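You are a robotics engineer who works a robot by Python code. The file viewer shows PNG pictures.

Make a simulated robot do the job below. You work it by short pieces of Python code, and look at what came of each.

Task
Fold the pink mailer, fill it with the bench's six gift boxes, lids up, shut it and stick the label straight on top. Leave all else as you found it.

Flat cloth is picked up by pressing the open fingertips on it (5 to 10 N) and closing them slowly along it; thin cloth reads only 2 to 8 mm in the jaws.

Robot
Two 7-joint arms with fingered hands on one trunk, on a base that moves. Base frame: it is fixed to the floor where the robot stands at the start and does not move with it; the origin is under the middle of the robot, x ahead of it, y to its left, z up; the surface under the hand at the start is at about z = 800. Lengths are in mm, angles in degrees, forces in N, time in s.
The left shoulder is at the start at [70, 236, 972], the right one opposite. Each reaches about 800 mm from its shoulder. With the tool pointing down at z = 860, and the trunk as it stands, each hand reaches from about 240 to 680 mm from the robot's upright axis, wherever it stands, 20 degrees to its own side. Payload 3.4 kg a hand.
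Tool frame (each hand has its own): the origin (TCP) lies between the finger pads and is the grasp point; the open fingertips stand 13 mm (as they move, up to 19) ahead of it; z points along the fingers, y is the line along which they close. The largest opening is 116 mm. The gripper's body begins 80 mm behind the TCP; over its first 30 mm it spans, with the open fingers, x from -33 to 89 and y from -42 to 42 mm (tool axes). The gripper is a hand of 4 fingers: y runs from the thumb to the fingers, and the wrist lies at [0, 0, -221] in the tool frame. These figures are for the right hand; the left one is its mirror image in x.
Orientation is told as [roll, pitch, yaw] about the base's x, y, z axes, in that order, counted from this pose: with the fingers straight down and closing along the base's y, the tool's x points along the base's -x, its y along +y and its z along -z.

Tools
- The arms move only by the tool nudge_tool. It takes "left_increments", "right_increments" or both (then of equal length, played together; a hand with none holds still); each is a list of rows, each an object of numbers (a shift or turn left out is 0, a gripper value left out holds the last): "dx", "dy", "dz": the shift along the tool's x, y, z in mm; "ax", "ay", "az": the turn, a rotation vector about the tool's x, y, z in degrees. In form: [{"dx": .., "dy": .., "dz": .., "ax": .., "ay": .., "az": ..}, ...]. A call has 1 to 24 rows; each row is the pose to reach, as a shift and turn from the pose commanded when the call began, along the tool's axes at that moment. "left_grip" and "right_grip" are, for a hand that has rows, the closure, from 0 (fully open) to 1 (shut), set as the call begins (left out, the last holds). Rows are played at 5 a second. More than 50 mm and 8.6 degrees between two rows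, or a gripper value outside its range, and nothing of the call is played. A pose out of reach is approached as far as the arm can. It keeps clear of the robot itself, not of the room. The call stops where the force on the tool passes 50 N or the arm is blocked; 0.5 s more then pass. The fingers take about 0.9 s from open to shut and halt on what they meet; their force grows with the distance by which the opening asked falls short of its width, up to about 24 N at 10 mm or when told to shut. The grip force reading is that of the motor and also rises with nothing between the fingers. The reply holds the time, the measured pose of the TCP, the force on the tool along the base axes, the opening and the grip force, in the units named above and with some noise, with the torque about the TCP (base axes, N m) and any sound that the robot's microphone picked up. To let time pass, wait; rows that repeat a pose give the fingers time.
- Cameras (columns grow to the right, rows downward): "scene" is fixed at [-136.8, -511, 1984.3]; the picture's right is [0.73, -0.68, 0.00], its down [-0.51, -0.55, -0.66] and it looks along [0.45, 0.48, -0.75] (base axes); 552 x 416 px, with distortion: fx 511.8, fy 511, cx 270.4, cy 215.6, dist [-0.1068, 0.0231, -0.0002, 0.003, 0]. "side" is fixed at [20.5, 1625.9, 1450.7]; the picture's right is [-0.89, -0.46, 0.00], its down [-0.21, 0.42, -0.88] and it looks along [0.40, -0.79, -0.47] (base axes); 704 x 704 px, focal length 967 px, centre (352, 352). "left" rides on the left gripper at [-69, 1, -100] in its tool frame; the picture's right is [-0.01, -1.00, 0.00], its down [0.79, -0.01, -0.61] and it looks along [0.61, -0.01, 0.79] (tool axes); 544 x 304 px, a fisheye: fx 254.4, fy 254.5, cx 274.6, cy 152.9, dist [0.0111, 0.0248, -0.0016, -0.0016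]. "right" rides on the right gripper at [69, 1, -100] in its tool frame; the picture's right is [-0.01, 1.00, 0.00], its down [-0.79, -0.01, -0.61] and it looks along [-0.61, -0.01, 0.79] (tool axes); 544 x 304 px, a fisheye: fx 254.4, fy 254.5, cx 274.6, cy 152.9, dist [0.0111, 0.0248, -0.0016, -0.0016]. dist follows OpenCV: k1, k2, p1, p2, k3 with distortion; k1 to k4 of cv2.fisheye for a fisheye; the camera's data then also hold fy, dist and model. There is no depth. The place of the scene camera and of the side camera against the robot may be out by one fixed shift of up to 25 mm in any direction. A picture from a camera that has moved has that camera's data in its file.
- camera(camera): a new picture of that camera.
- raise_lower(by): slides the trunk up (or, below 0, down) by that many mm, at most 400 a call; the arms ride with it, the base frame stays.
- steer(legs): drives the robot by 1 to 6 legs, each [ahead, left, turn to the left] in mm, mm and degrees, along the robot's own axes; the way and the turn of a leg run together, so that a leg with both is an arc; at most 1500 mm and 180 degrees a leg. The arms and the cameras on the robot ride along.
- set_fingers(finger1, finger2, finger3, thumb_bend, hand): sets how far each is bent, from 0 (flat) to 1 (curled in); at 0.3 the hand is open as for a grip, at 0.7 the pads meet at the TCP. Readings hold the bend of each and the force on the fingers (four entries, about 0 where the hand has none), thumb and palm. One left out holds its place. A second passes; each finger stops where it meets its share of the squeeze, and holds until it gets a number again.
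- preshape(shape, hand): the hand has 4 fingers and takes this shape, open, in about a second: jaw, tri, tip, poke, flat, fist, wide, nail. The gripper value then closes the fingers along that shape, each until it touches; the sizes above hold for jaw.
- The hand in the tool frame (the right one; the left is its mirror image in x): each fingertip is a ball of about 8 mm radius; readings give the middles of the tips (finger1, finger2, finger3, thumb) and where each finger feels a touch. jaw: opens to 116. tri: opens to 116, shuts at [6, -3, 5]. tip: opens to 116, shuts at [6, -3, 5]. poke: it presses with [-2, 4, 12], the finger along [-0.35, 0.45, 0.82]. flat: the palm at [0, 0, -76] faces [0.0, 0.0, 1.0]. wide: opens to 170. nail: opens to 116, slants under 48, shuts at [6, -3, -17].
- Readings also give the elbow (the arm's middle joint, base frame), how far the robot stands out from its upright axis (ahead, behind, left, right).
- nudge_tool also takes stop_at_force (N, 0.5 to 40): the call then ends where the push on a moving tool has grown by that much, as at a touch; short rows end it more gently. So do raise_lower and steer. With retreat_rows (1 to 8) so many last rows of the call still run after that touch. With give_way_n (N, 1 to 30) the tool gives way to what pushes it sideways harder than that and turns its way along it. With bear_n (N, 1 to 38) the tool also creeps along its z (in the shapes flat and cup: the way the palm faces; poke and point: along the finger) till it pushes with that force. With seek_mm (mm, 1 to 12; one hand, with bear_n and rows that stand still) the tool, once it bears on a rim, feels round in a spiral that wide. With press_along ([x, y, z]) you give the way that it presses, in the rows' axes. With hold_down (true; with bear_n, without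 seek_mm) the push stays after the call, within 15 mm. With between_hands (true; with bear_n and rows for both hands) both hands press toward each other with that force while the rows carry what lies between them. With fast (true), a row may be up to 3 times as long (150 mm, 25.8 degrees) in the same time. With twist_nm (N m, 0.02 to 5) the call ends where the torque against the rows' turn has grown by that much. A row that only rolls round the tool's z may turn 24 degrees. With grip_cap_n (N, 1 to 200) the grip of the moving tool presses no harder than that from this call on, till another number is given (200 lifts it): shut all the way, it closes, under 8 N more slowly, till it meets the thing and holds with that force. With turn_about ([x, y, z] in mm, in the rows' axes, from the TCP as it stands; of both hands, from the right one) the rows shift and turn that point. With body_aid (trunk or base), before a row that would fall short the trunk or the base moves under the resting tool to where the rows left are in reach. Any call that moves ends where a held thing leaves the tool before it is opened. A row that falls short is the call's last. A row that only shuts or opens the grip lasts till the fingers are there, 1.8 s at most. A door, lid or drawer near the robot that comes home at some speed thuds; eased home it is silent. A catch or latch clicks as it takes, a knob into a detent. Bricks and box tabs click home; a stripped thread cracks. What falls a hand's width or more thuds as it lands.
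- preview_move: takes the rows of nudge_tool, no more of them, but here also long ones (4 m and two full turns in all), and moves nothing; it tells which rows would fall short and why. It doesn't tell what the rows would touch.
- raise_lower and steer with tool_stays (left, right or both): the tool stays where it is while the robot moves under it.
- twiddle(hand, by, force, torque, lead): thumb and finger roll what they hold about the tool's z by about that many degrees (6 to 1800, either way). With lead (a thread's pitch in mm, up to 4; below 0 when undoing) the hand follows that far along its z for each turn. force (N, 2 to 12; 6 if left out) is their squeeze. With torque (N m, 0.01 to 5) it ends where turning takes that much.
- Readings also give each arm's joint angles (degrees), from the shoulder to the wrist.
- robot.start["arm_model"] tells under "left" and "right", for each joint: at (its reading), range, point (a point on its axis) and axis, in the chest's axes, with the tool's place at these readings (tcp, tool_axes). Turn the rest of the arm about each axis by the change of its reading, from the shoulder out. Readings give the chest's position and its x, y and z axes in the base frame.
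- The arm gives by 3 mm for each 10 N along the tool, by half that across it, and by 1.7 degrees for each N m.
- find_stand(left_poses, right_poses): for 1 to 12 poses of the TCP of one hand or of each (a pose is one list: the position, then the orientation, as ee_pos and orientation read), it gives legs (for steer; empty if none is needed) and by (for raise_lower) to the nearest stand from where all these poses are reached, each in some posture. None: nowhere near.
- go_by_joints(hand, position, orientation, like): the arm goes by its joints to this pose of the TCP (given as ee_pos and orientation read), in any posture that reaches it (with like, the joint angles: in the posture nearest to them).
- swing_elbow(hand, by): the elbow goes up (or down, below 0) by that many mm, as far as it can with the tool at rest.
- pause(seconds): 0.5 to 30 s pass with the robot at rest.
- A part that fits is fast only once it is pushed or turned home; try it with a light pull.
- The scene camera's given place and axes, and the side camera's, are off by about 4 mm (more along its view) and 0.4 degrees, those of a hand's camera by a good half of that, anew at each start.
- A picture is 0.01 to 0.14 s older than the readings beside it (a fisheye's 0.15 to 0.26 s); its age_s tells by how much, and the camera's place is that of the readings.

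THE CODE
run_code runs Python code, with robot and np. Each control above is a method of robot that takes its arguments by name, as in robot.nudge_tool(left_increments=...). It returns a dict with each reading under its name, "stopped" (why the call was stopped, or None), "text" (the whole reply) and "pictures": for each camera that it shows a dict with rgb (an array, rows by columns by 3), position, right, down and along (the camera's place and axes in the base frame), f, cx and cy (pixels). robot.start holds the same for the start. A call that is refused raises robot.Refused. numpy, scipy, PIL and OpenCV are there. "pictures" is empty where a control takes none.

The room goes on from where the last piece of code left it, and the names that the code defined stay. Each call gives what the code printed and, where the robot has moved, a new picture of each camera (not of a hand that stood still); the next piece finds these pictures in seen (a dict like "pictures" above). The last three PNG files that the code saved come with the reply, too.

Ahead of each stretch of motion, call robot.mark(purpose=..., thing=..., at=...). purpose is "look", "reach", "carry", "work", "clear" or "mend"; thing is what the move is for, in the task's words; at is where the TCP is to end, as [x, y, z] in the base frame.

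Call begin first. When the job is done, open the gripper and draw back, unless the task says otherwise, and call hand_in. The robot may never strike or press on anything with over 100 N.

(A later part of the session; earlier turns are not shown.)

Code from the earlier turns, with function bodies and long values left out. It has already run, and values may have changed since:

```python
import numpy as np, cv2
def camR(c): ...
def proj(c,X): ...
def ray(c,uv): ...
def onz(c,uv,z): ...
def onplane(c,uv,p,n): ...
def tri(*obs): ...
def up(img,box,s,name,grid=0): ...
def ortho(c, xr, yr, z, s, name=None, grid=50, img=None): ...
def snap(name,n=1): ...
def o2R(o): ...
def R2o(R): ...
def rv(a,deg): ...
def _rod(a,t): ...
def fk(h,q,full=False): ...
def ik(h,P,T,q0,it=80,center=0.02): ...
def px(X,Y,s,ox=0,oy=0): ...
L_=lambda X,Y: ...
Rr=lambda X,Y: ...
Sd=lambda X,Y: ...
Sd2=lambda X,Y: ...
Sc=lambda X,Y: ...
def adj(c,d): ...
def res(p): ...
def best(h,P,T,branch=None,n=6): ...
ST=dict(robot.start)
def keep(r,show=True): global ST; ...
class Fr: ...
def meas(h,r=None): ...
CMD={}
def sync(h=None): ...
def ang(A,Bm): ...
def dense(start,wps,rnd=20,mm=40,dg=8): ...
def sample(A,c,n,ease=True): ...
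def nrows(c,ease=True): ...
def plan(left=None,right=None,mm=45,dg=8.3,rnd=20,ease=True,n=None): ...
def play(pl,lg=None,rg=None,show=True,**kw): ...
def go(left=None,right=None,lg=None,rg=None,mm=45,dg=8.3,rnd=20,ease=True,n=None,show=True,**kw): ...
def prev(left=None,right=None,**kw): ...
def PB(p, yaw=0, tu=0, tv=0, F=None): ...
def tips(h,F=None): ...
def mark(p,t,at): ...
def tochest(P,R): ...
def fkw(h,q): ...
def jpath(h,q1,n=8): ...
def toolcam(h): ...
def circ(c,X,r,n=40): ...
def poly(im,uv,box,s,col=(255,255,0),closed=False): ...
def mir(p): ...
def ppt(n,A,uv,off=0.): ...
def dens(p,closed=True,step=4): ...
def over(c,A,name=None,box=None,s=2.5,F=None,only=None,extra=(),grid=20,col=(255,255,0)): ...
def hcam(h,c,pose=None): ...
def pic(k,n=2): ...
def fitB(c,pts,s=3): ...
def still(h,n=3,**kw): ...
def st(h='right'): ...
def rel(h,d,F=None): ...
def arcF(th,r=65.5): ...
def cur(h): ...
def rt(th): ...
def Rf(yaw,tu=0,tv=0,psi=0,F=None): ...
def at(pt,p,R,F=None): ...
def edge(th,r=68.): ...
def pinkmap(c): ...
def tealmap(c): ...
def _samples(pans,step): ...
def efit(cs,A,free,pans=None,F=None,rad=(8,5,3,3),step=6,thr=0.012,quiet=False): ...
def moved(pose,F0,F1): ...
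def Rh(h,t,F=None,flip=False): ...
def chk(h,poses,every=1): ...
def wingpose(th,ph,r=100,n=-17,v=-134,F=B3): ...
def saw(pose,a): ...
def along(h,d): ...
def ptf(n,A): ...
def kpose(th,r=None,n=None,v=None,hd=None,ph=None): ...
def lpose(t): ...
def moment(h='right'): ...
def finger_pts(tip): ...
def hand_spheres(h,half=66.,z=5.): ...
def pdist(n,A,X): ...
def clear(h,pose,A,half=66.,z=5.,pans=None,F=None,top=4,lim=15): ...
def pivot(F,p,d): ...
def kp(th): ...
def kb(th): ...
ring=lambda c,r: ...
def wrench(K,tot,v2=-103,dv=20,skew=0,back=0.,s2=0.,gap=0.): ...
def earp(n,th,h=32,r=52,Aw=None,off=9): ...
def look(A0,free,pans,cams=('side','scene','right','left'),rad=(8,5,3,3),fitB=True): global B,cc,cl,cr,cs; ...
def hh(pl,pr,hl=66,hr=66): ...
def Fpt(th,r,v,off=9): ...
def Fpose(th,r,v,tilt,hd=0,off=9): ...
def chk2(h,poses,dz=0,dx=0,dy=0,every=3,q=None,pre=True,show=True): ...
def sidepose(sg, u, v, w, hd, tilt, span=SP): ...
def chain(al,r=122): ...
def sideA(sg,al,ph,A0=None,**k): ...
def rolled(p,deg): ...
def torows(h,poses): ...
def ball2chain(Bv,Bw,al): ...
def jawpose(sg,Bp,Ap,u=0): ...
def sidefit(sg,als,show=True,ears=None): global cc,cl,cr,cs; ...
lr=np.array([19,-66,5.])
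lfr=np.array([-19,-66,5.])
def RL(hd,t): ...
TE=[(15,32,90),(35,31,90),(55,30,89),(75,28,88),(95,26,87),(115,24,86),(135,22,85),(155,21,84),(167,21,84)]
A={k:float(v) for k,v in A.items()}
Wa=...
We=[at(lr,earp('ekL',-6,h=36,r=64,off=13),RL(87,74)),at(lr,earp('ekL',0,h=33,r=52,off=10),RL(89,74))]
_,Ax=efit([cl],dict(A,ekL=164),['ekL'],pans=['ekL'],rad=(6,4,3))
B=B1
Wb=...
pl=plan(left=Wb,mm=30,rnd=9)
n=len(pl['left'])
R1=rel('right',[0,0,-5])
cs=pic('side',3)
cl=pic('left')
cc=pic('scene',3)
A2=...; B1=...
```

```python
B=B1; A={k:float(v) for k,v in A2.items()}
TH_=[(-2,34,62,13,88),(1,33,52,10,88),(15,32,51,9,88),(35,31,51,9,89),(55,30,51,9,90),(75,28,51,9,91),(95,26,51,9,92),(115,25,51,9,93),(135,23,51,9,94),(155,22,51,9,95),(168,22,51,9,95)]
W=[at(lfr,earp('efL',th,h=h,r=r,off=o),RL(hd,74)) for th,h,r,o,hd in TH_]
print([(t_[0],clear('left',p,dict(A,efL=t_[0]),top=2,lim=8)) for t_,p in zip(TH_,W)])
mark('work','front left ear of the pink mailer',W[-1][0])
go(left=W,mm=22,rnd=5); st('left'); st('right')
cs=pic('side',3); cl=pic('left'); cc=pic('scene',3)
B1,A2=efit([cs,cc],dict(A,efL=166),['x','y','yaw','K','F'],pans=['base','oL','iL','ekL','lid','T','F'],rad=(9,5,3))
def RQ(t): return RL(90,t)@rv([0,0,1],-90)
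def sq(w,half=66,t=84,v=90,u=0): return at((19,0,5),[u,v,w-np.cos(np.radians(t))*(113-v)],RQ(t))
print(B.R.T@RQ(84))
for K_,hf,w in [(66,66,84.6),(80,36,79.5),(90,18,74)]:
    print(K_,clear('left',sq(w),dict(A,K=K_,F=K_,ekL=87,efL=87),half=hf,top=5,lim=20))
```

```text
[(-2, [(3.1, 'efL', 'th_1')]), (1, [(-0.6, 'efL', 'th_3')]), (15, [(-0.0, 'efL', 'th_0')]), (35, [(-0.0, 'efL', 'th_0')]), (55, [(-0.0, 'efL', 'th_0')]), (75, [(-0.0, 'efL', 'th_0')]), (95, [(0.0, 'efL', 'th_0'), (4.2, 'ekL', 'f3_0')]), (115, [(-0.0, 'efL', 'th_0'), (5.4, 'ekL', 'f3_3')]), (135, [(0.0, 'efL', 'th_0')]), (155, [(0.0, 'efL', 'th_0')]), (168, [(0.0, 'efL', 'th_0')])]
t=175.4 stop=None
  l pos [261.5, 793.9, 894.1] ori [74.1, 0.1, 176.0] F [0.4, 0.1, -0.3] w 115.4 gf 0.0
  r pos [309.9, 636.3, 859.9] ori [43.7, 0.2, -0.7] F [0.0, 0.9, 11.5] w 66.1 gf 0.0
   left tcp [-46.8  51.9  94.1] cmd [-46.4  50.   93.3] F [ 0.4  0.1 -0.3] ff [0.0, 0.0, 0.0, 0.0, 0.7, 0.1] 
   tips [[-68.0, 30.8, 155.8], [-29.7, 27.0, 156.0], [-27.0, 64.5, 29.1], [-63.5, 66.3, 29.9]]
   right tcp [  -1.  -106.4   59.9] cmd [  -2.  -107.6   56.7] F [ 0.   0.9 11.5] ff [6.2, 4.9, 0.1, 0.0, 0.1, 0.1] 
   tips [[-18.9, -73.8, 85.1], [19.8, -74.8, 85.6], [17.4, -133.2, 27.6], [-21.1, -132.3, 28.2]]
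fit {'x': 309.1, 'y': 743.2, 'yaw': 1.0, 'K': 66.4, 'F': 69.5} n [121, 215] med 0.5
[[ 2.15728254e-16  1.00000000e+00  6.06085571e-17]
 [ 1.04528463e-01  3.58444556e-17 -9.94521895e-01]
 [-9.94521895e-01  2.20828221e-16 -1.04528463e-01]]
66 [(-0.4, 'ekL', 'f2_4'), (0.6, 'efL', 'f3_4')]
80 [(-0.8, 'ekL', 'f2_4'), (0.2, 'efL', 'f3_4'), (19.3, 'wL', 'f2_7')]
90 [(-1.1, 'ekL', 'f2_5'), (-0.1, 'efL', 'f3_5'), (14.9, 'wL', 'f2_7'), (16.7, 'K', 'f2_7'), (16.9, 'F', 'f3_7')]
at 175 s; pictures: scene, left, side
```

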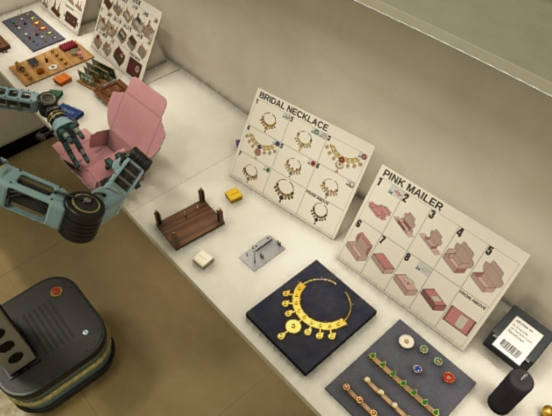

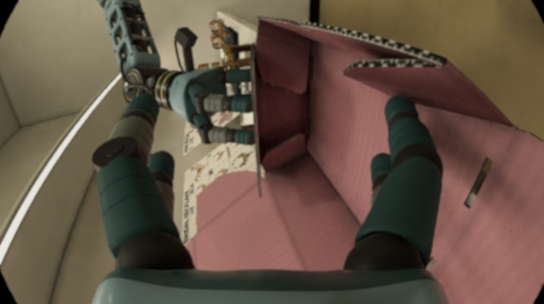

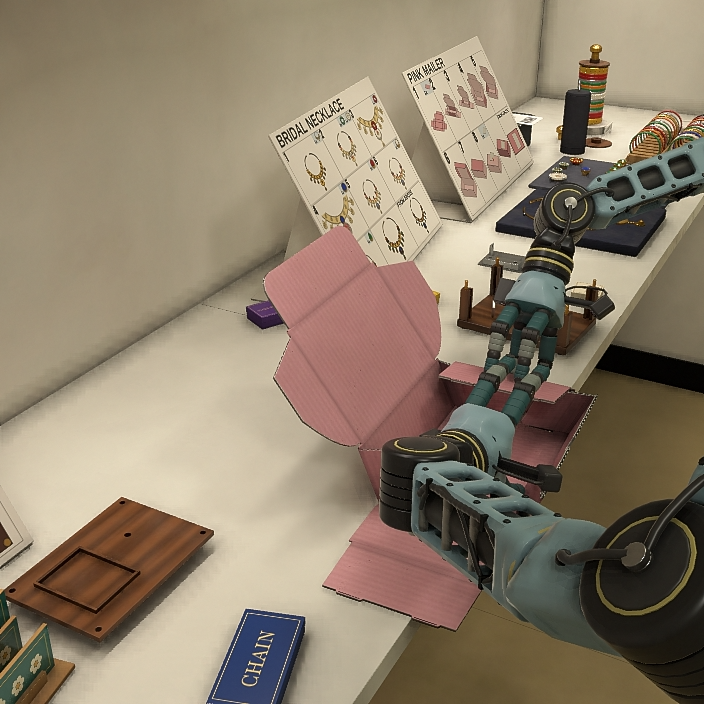

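```python
B=Fr(309.1,743,1.0,800.); A.update(K=66.4,F=69.5,efL=87)
Wb=[at(lfr,earp('efL',130,h=24,r=52),RL(93,74)),at(lfr,earp('efL',95,h=26,r=52),RL(91,74)),(B.w([-14,126,110]),RL(90,75)@rv([0,0,1],-4)),(B.w([-6,136,118]),RL(90,79)@rv([0,0,1],-40)),(B.w([0,120,120]),RL(90,83)@rv([0,0,1],-78)),sq(96)]
pl=plan(left=Wb,mm=32,dg=8.3,rnd=9)
print([(i,clear('left',p,A,top=1,lim=10)) for i,p in enumerate(pl['left'])]); chk2('left',pl['left'],pre=False,every=4); prev(left=Wb,mm=32,rnd=9);
```

```text
[(0, [(-9.0, 'efL', 'th_6')]), (1, [(-7.2, 'efL', 'th_3')]), (2, [(2.8, 'efL', 'th_0')]), (3, []), (4, []), (5, []), (6, []), (7, []), (8, []), (9, [(8.2, 'efL', 'f3_0')]), (10, [(3.3, 'efL', 'f3_0')]), (11, [(1.0, 'efL', 'f3_0')]), (12, [(5.7, 'efL', 'f3_0')]), (13, []), (14, [])]
0 [ 21  44 -46  91 125 -57 -94] err 0.0 marg 39 elbow [-270.  426.  243.] wrist [-19. 273. 160.]
4 [  9  38 -21  87 117 -73 -75] err 0.0 marg 42 elbow [-302.  413.  219.] wrist [-10. 345. 165.]
8 [  9  32 -15  84 114 -79 -44] err 0.0 marg 36 elbow [-302.  392.  205.] wrist [ -4. 350. 157.]
12 [  9  28 -13  81 113 -80 -14] err 0.0 marg 35 elbow [-298.  373.  195.] wrist [  0. 335. 145.]
14 [  9  24 -14  80 111 -79  -4] err 0.0 marg 36 elbow [-297.  358.  189.] wrist [  0. 313. 136.]
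15 rows; every row is in reach
left fingertips at the last pose, as now bent (base frame): [[373.0, 831.0, 931.0], [373.0, 835.0, 894.0], [241.0, 834.0, 894.0], [242.0, 829.0, 930.0]]
at 175 s; pictures: scene, side
```

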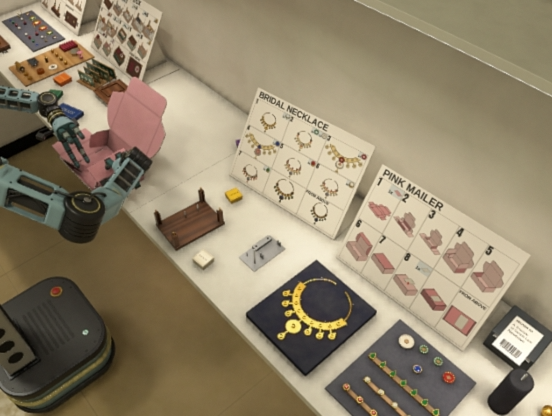

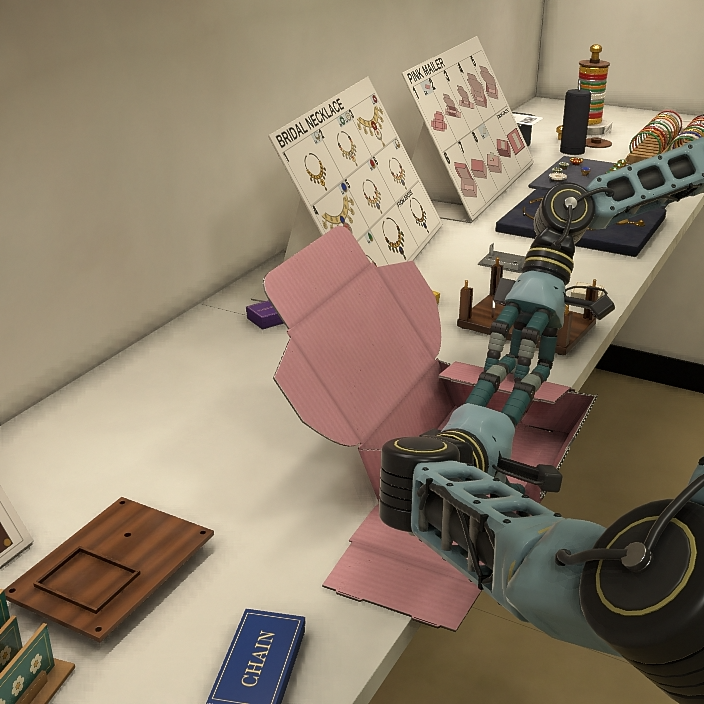

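```python
Wb=[at(lfr,earp('efL',130,h=24,r=52),RL(93,74)),at(lfr,earp('efL',95,h=26,r=52),RL(91,74)),(B.w([-14,128,112]),RL(90,75)@rv([0,0,1],-4)),(B.w([-6,140,126]),RL(90,79)@rv([0,0,1],-40)),(B.w([0,124,127]),RL(90,83)@rv([0,0,1],-80)),sq(95)]
mark('reach','left ears of the pink mailer',Wb[-1][0])
go(left=Wb,mm=30,rnd=9); st('left'); st('right'); sync('left')
cs=pic('side',3); cl=pic('left'); cc=pic('scene',3)
B1,A2=efit([cs,cl,cc],A,['x','y','yaw','ekL','K','F','efL'],pans=['base','oL','iL','ekL','efL','lid','T','F'],rad=(6,4,3))
over(cl,A2,'b.png',None,2,F=B1); over(cs,A2,'a.png',(240,200,704,660),2.2,F=B1);
```

```text
t=179.8 stop=None
  l pos [307.3, 835.6, 911.4] ori [-0.7, -84.2, -88.3] F [-0.5, 0.2, -0.1] w 114.2 gf 0.0
  r pos [310.0, 635.7, 860.0] ori [43.6, 0.1, -0.8] F [-0.4, -1.6, 11.0] w 67.0 gf 0.1
   left tcp [ -0.2  92.6 111.4] cmd [ -0.  93. 112.] F [-0.5  0.2 -0.1] ff [0.0, 0.0, 0.0, 0.0, 0.1, 0.0] 
   tips [[65.4, 85.6, 129.9], [65.7, 89.1, 91.6], [-66.6, 90.4, 92.7], [-65.7, 86.8, 129.9]]
   right tcp [  -1.  -107.3   60. ] cmd [  -2.1 -107.9   56.7] F [-0.4 -1.6 11. ] ff [6.7, 4.6, 0.0, 0.0, 0.1, 0.0] 
   tips [[-18.9, -73.6, 85.2], [19.6, -74.9, 83.4], [17.3, -134.1, 27.8], [-21.1, -133.1, 28.4]]
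fit {'x': 307.4, 'y': 744.9, 'yaw': 0.6, 'ekL': 87.5, 'K': 65.9, 'F': 70.9, 'efL': 84.4} n [140, 81, 287] med 0.5
at 180 s; pictures: scene, left, side, b.png, a.png
```

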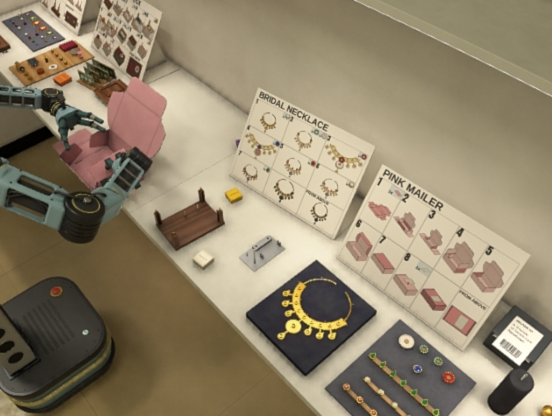

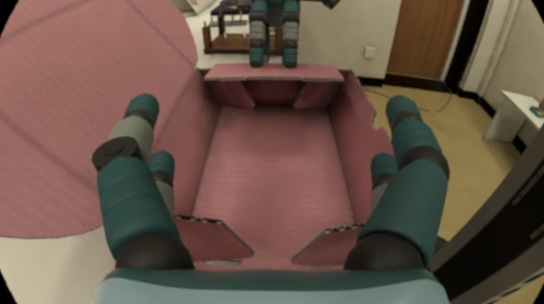

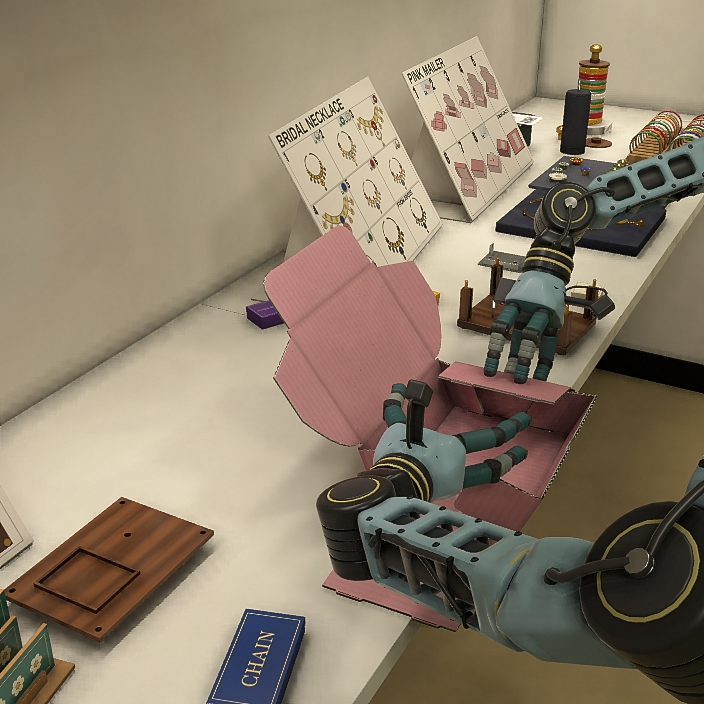

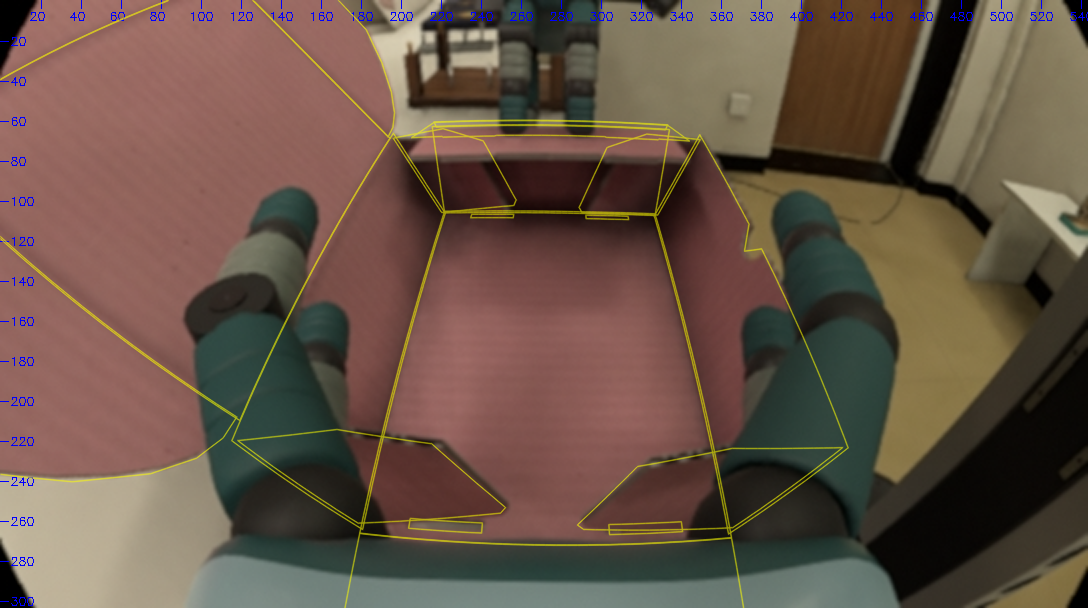

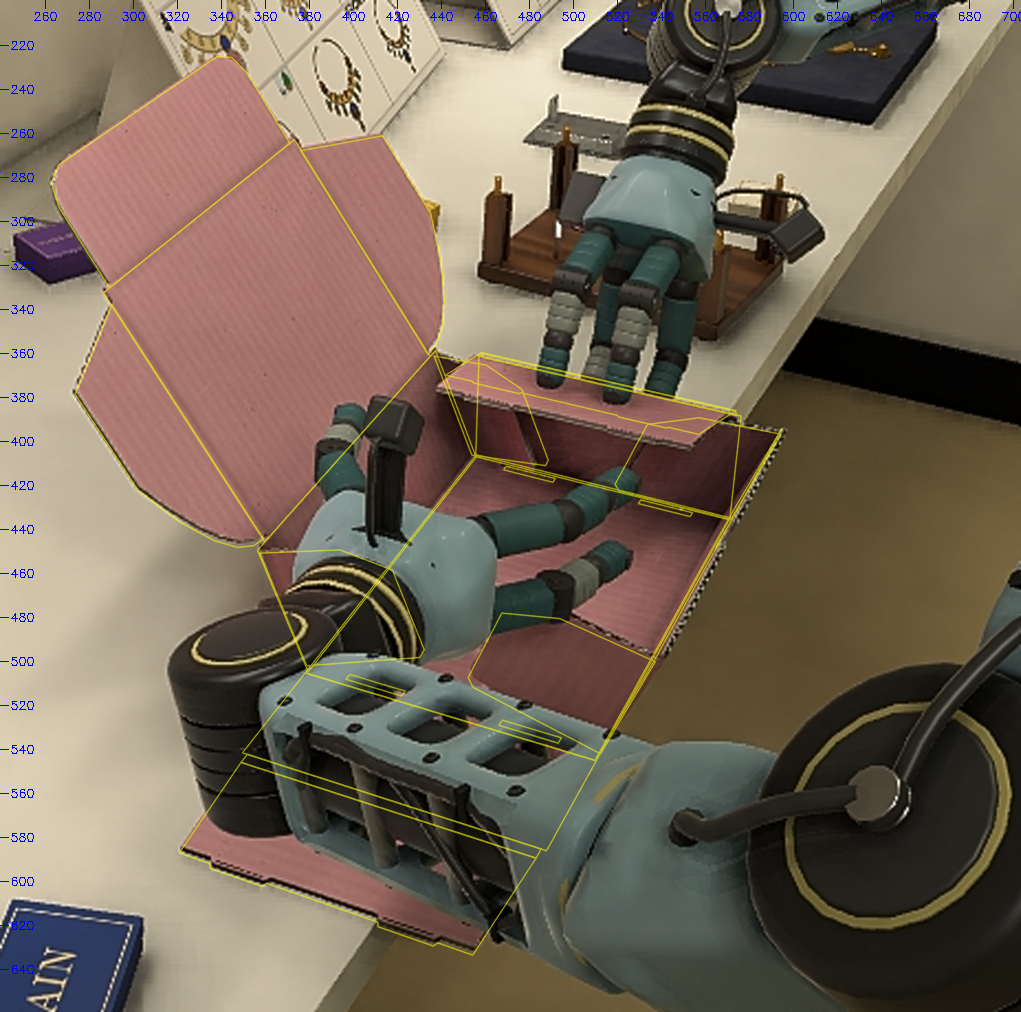

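```python
B=Fr(308.3,744,0.8,800.); A.update(efL=85,ekL=87)
pL=plan(left=[sq(80.5,v=88)],n=3,ease=False)['left']
pR=plan(right=[sidepose(-1,18,-80,88,90,44),sidepose(-1,19,-89,97,90,48)],n=4,ease=False,rnd=2)['right']
pl={'left':pL+[pL[-1]]*4,'right':[CMD['right']]*3+pR}
mark('work','left ears of the pink mailer',pL[-1][0])
play(pl); st('left'); st('right')
cl=pic('left'); cs=pic('side',3)
_,A2=efit([cs,cl],dict(A,K=72,F=75),['K','F'],pans=['lid','T','F','K'],rad=(12,8,4,3))
over(cl,sideA(-1,90,65,A2,ekR=100,efR=100),'b.png',None,2);
```

```text
t=181.8 stop=None
  l pos [308.1, 835.2, 899.8] ori [1.7, -83.6, -91.4] F [0.4, 0.2, 4.4] w 114.7 gf 0.0
  r pos [309.4, 624.2, 870.6] ori [47.9, -0.1, 0.7] F [0.2, -0.9, 1.9] w 64.3 gf 0.0
   left tcp [ 1.1 91.2 99.8] cmd [-0.  91.  97.3] F [0.4 0.2 4.4] ff [0.1, 2.0, 2.0, 0.0, 0.0, 0.0] 
   tips [[66.5, 83.4, 118.5], [67.0, 87.3, 80.2], [-64.8, 88.7, 80.0], [-64.5, 85.8, 117.9]]
   right tcp [  -0.6 -119.8   70.6] cmd [  -0.  -120.2   69.9] F [ 0.2 -0.9  1.9] ff [0.6, 1.1, 0.0, 0.1, 0.0, 0.0] 
   tips [[-19.3, -91.6, 96.1], [18.2, -90.2, 96.4], [18.6, -143.6, 36.6], [-19.9, -143.8, 37.0]]
fit {'K': 66.6, 'F': 71.2} n [145, 24] med 0.75
at 182 s; pictures: scene, right, left, side, b.png
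```

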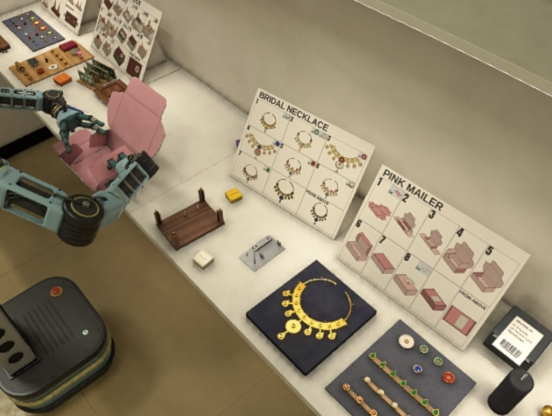

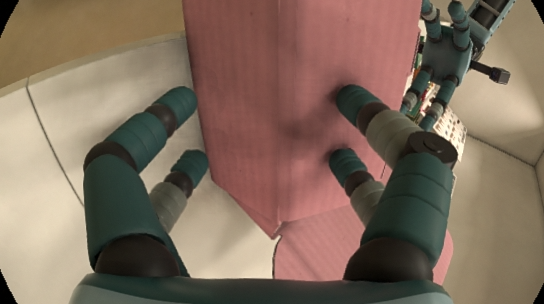

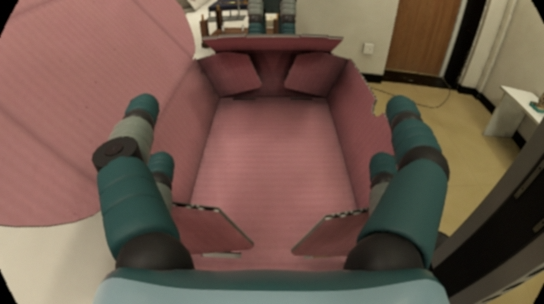

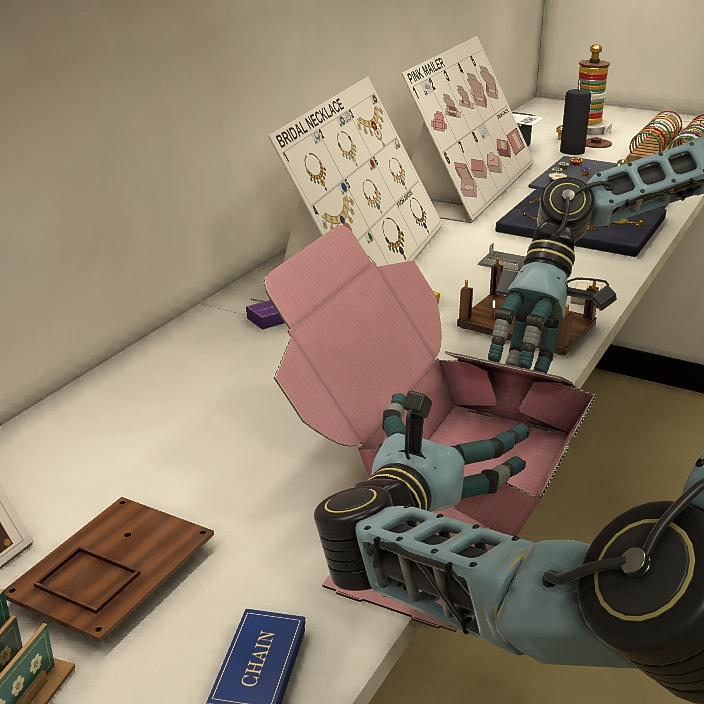

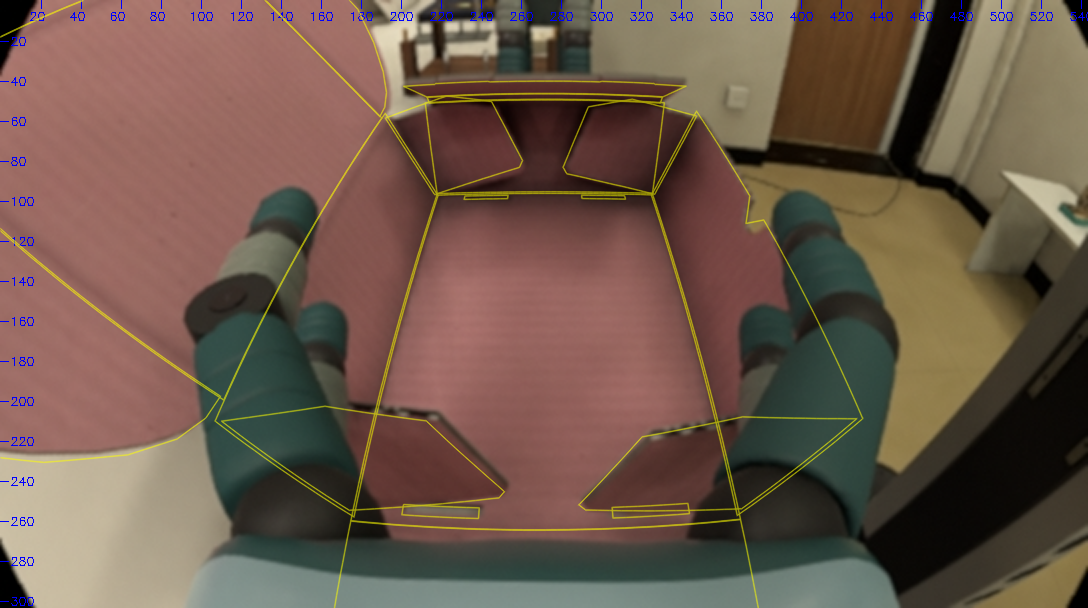

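```python
go(left=[sq(74,v=88)],lg=0.45,n=3,ease=False); st('left')
go(left=[sq(67,v=88)],lg=0.76,n=3,ease=False); st('left'); st('right')
cl=pic('left'); cs=pic('side',3)
_,A2=efit([cs,cl],dict(A,K=84,F=85),['K','F'],pans=['lid','T','F','K'],rad=(14,8,4,3))
over(cl,sideA(-1,90,65,A2,ekR=92,efR=92),'b.png',None,2);
```

```text
t=183.5 stop=None
  l pos [308.2, 836.4, 894.9] ori [2.1, -83.7, -91.8] F [0.7, 0.8, 8.4] w 66.4 gf 11.4
  r pos [311.2, 623.5, 869.9] ori [47.9, -0.1, 0.7] F [-0.3, -1.1, 0.6] w 66.5 gf 0.0
   left tcp [ 1.2 92.4 94.9] cmd [-0.  91.  90.8] F [0.7 0.8 8.4] ff [0.0, 3.5, 4.6, 0.0, 0.0, 0.0] 
   tips [[43.0, 84.8, 113.6], [42.7, 89.1, 74.9], [-39.4, 89.8, 74.9], [-38.6, 86.3, 113.2]]
t=184.8 stop=None
  l pos [308.1, 836.9, 886.4] ori [4.9, -83.6, -94.5] F [1.0, 0.9, 9.1] w 23.9 gf 0.0
  r pos [311.3, 623.7, 869.9] ori [47.9, -0.1, 0.6] F [0.1, -2.8, 0.9] w 66.4 gf 0.0
   left tcp [ 1.1 92.9 86.4] cmd [-0.  91.  83.8] F [1.  0.9 9.1] ff [0.0, 6.6, 3.6, 0.0, 0.1, 0.0] 
   tips [[15.9, 89.0, 105.6], [17.8, 92.3, 68.0], [-13.2, 91.6, 67.3], [-17.0, 87.3, 105.4]]
   right tcp [   1.3 -120.3   69.9] cmd [  -0.  -120.2   69.9] F [ 0.1 -2.8  0.9] ff [0.4, 1.6, 0.0, 0.1, 0.0, 0.0] 
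   tips [[-18.2, -89.3, 98.8], [20.6, -90.2, 98.0], [20.5, -144.2, 35.9], [-18.0, -144.3, 36.3]]
fit {'K': 89.1, 'F': 93.7} n [143, 28] med 0.5
at 185 s; pictures: scene, left, side, b.png
```

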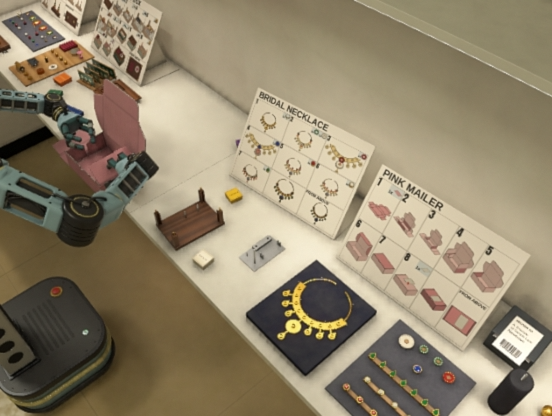

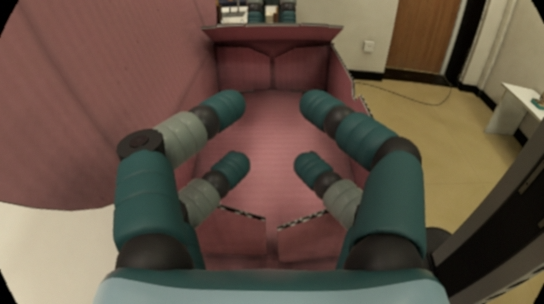

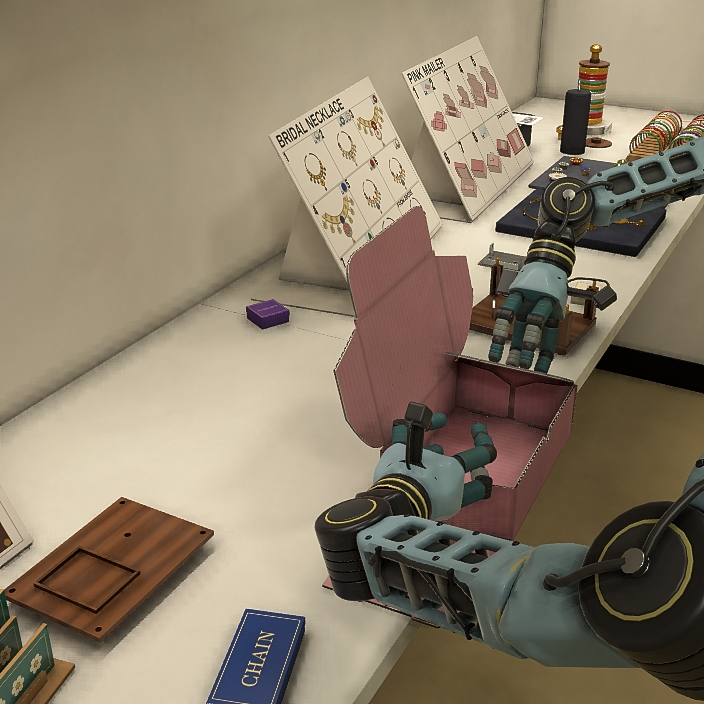

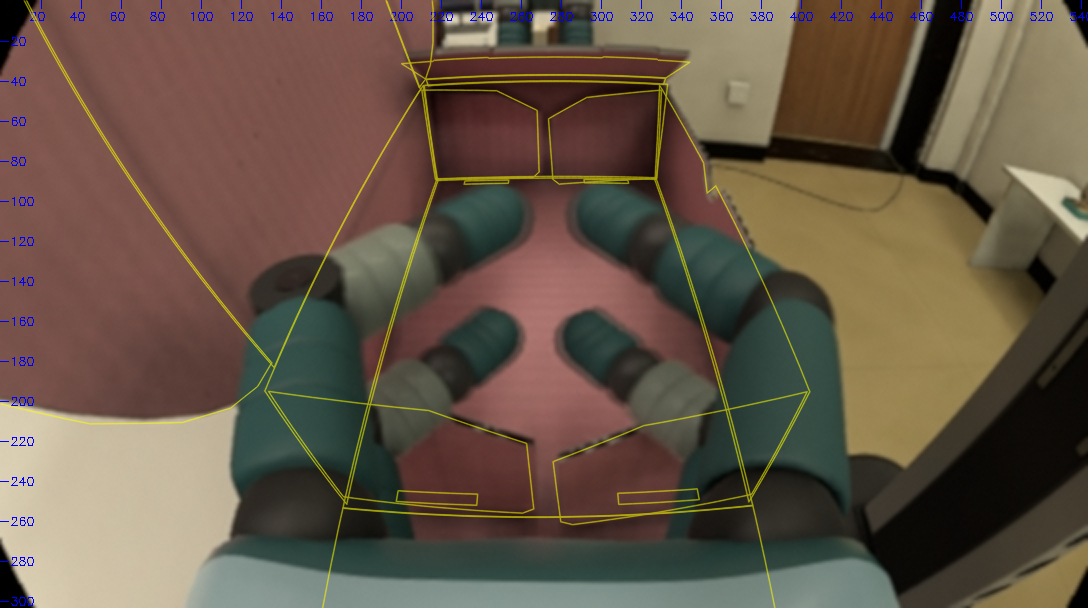

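```python
A.update(K=89.5,F=91,ekR=90,efR=90); 
W=[sidepose(-1,19,-70,92,90,43),sidepose(-1,19,-60,74,90,33)]
print([B.l(p[0]+p[1]@[0,-41,5]).round() for p in W])
mark('work','right side wall of the pink mailer',B.w([0,-113,33]))
go(right=W,mm=11,dg=5,rnd=4); st('right'); st('left')
p,g=jawpose(-1,(-62,53),(-127.5,30)); print(g,clear('right',p,sideA(-1,90,122),half=35,top=4,lim=12))
go(right=[p],rg=g,n=3,ease=False); st('right')
cl=pic('left'); cr=pic('right'); over(cl,sideA(-1,90,122),'b.png',None,2,only=['oR','sR','iR','base']);
```

```text
[array([   0., -130.,   36.]), array([  -0., -129.,   29.])]
t=186.7 stop=None
  l pos [307.6, 837.2, 886.7] ori [3.2, -83.6, -92.7] F [-1.2, 0.2, 11.4] w 27.7 gf 0.0
  r pos [310.7, 645.9, 855.6] ori [33.1, 0.1, 0.6] F [0.7, -0.5, 2.6] w 67.3 gf 0.1
   right tcp [  1.  -98.1  55.6] cmd [ -0.  -97.1  55.9] F [ 0.7 -0.5  2.6] ff [1.5, 0.4, 0.1, 0.1, 0.0, 0.0] 
   tips [[-18.0, -60.0, 73.3], [20.2, -60.8, 75.4], [20.1, -129.9, 28.7], [-18.4, -129.8, 29.3]]
   left tcp [ 0.6 93.2 86.7] cmd [-0.  91.  83.8] F [-1.2  0.2 11.4] ff [0.0, 6.2, 5.8, 0.1, 0.1, 0.0] 
   tips [[22.7, 87.3, 105.5], [22.2, 91.2, 66.9], [-22.5, 90.6, 67.0], [-21.6, 86.7, 104.6]]
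0.5394757051449359 [(0.2, 'iR', 'f2_0'), (2.8, 'oR', 'th_0'), (5.8, 'efR', 'th_0'), (5.8, 'ekR', 'f3_0')]
t=187.9 stop=None
  l pos [307.0, 836.0, 887.3] ori [2.3, -83.6, -92.0] F [-0.5, -0.5, 11.6] w 26.7 gf 0.0
  r pos [310.0, 647.2, 845.5] ori [19.3, -0.2, 0.7] F [0.0, 0.6, 2.8] w 53.2 gf 0.1
   right tcp [  0.3 -96.8  45.5] cmd [  0.  -96.4  46.2] F [0.  0.6 2.8] ff [1.2, 1.5, 0.0, 0.0, 0.0, 0.1] 
   tips [[-19.1, -62.4, 53.9], [19.4, -62.3, 53.4], [19.5, -128.2, 29.2], [-18.7, -127.9, 30.4]]
at 188 s; pictures: scene, right, side, b.png
```

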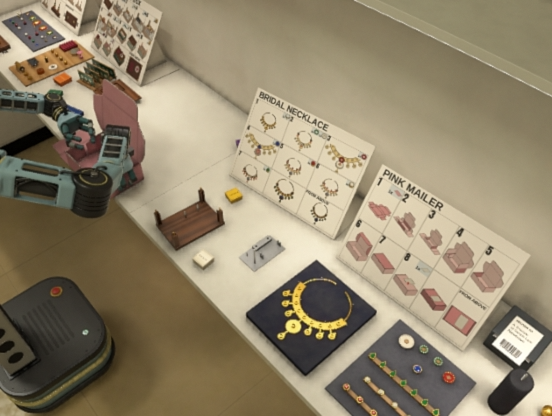

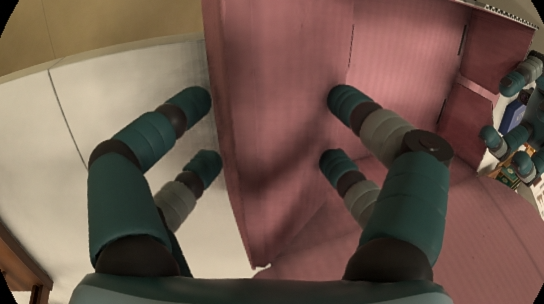

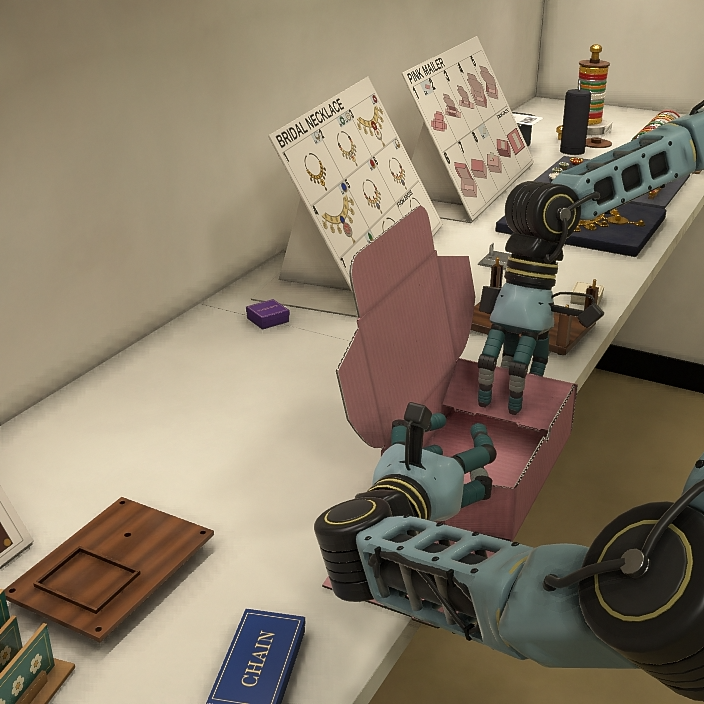

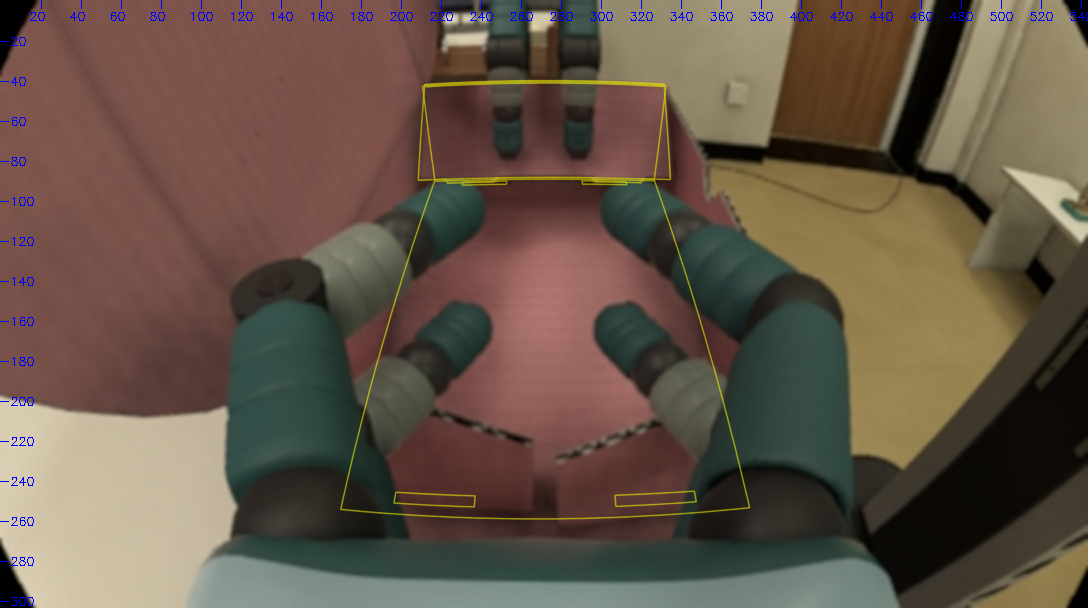

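```python
for Bp,Ap in [((-74,37),(-126.5,31)),((-88,29),(-126,29)),((-101,27),(-125,27))]:
    p,g=jawpose(-1,Bp,Ap); go(right=[p],rg=g,n=2,ease=False); st('right')
print(ST['text'][-300:]); st('left')
cl=pic('left'); cr=pic('right'); over(cl,sideA(-1,90,180),'b.png',(180,10,380,130),5,only=['oR','sR','iR','base']); over(cr,sideA(-1,90,180),'c.png',None,2,only=['oR','sR','iR','base']);
```

```text
t=189.9 stop=None
  l pos [307.0, 835.7, 887.3] ori [2.3, -83.6, -92.0] F [-0.4, -0.2, 10.8] w 26.9 gf 0.0
  r pos [310.9, 641.9, 839.6] ori [6.5, 0.1, 0.7] F [-0.1, -1.8, 0.2] w 33.5 gf 1.8
   right tcp [   1.2 -102.1   39.6] cmd [  -0.  -100.8   39. ] F [-0.1 -1.8  0.2] ff [0.5, 0.9, 1.6, 0.1, 0.8, 0.0] 
   tips [[-18.1, -76.7, 38.4], [20.3, -76.7, 38.3], [19.7, -123.9, 33.6], [-18.3, -124.4, 33.0]]
t=191.0 stop=None
  l pos [307.3, 835.5, 887.2] ori [2.4, -83.6, -92.0] F [-0.3, 0.5, 11.3] w 26.8 gf 0.1
  r pos [310.9, 635.5, 834.9] ori [-0.1, 0.0, 0.4] F [0.1, -2.5, -0.7] w 17.5 gf 5.6
   right tcp [   1.1 -108.5   34.9] cmd [  -0. -107.   34.] F [ 0.1 -2.5 -0.7] ff [3.2, 3.3, 5.8, 0.0, 3.9, 0.0] 
   tips [[-18.3, -97.6, 34.4], [20.8, -97.1, 32.4], [20.4, -118.5, 32.6], [-17.9, -118.1, 32.8]]
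t=192.0 stop=None
  l pos [307.5, 837.0, 887.1] ori [2.1, -83.7, -91.6] F [-0.5, 0.5, 11.6] w 26.9 gf 0.1
  r pos [310.9, 633.3, 833.4] ori [0.1, -0.1, 0.6] F [-0.2, 4.3, 0.6] w 16.9 gf 22.9
   right tcp [   1.1 -110.7   33.4] cmd [   0. -113.   32.] F [-0.1  4.3  0.6] ff [15.8, 15.7, 15.2, 0.0, 11.9, 0.0] 
   tips [[-18.4, -99.9, 32.9], [20.7, -99.2, 31.0], [20.5, -118.4, 32.7], [-18.3, -119.5, 32.4]]
n about the tool's z of: [20.0, -320.0]
trunk travel left (down, up): [-739.0, 201.0]
robot x, y, heading: [-141.3, 759.1, -1.3]
stands out: [504.0, 263.0, 476.0, 428.0]
chest position: [-139.2, 759.7, 1232.2]
chest axes: [[0.9998, -0.0211, -0.0013], [0.0211, 0.9998, -0.0009], [0.0013, 0.0009, 1.0]]
   left tcp [ 0.5 93.  87.1] cmd [-0.  91.  83.8] F [-0.5  0.5 11.6] ff [0.1, 5.5, 6.3, 0.0, 0.0, 0.1] 
   tips [[22.6, 87.1, 105.9], [23.1, 91.4, 67.6], [-21.5, 91.5, 67.4], [-21.7, 86.5, 105.1]]
at 192 s; pictures: scene, right, side, b.png, c.png
```

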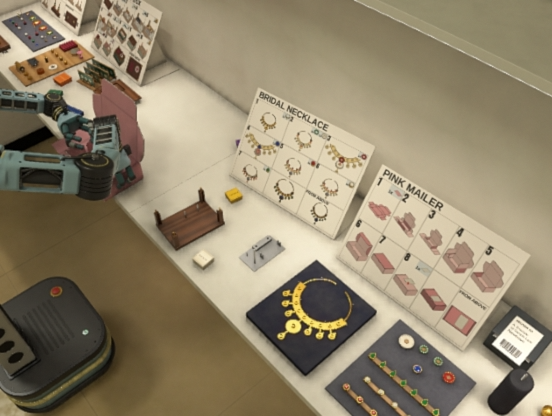

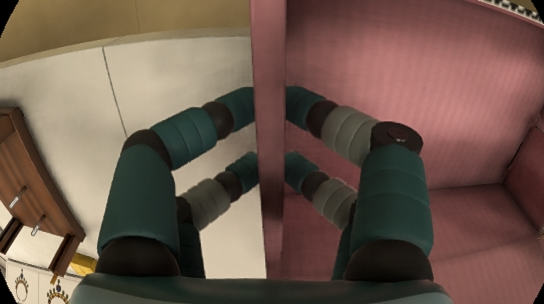

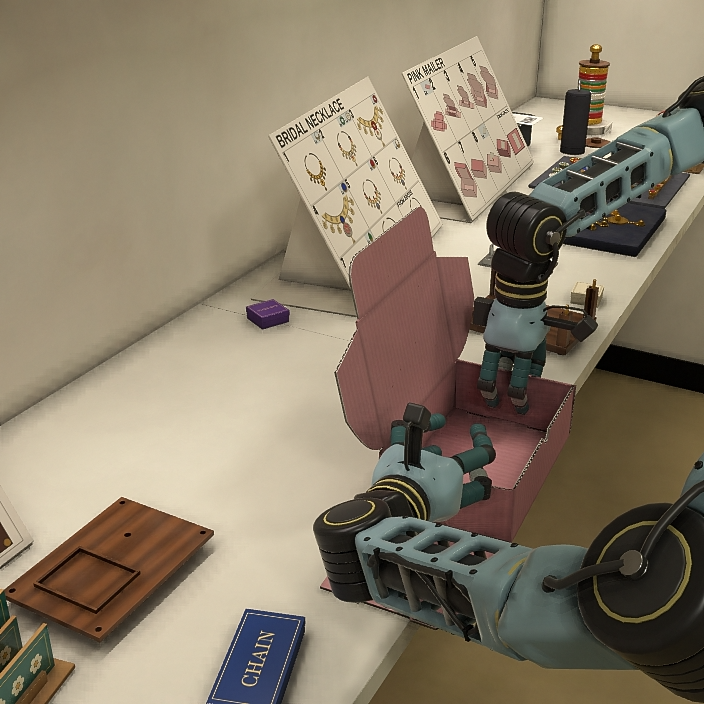

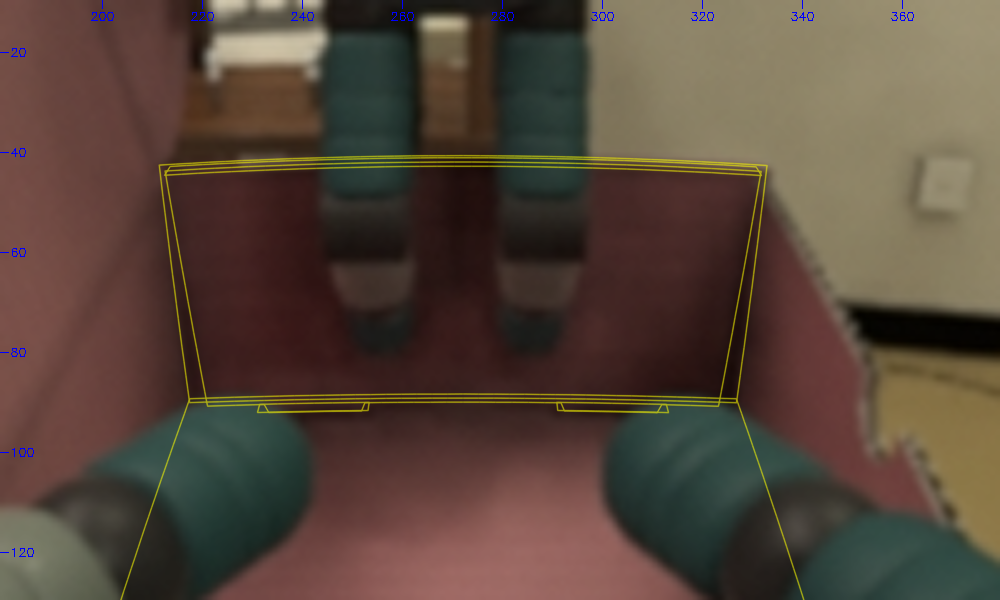

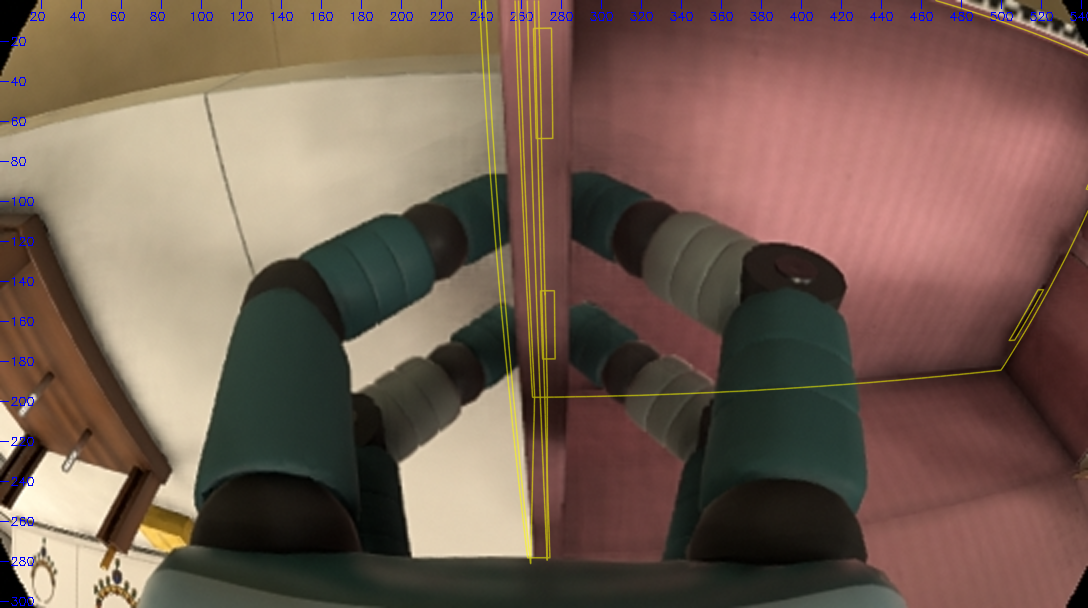

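```python
print([l for l in ST['text'].split('\n') if not l.startswith(('left','right'))], [k for k in ST.keys()])
mark('work','right side wall tabs of the pink mailer',B.w([0,-110,27]))
go(right=[rel('right',[0.5,2.2,-6])],n=3,ease=False); st('right'); st('left'); print([l for l in ST['text'].split('\n') if not l.startswith(('left','right'))])
```

```text
['t: 192.0', 'trunk travel left (down, up): [-739.0, 201.0]', 'robot x, y, heading: [-141.3, 759.1, -1.3]', 'stands out: [504.0, 263.0, 476.0, 428.0]', 'chest position: [-139.2, 759.7, 1232.2]', 'chest axes: [[0.9998, -0.0211, -0.0013], [0.0211, 0.9998, -0.0009], [0.0013, 0.0009, 1.0]]'] ['stopped', 'text', 't', 'left_ee_pos', 'left_orientation', 'left_force', 'left_torque', 'left_gripper_width', 'left_finger_force', 'left_shape', 'left_bend', 'left_finger forces', 'left_fingertips', 'left_joint angles', 'left_elbow', 'right_ee_pos', 'right_orientation', 'right_force', 'right_torque', 'right_gripper_width', 'right_finger_force', 'right_shape', 'right_bend', 'right_finger forces', 'right_fingertips', 'right_joint angles', 'right_elbow', 'trunk travel left (down, up)', 'robot x, y, heading', 'stands out', 'chest position', 'chest axes', 'pictures', 'arm_model', "right joints allow a turn about the tool's z of", "left joints allow a turn about the tool's z of", 'left_mean force', 'left_still pressing with', 'left_touch', 'right_mean force', 'stopped in row 8 (right hand)', 'right_touch', 'stopped in row 6 (right hand)']
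t=193.2 stop=None
  l pos [307.3, 836.2, 887.2] ori [2.8, -83.6, -92.5] F [1.1, 0.3, 10.2] w 26.9 gf 0.1
  r pos [310.7, 633.5, 832.1] ori [0.1, -0.2, 0.5] F [-1.2, -1.6, 15.1] w 17.7 gf 22.9
   right tcp [   0.9 -110.5   32.1] cmd [   0.5 -110.8   26. ] F [-1.2 -1.6 15.1] ff [16.1, 16.2, 18.6, 0.0, 15.1, 0.0] 
   tips [[-18.6, -99.6, 31.6], [19.4, -99.2, 31.5], [20.3, -118.2, 31.5], [-18.5, -119.2, 31.0]]
   left tcp [ 0.3 92.2 87.2] cmd [-0.  91.  83.8] F [ 1.1  0.3 10.2] ff [0.0, 4.6, 6.6, 0.0, 0.0, 0.1] 
   tips [[22.3, 86.2, 106.0], [22.4, 89.0, 67.4], [-21.3, 90.1, 67.4], [-22.0, 85.8, 105.2]]
['t: 193.2', 'trunk travel left (down, up): [-739.0, 201.0]', 'robot x, y, heading: [-141.3, 758.9, -1.3]', 'stands out: [504.0, 263.0, 475.0, 427.0]', 'chest position: [-139.8, 759.5, 1232.1]', 'chest axes: [[0.9998, -0.0218, 0.0003], [0.0218, 0.9998, -0.0004], [-0.0002, 0.0004, 1.0]]']
at 193 s; pictures: scene, side
```

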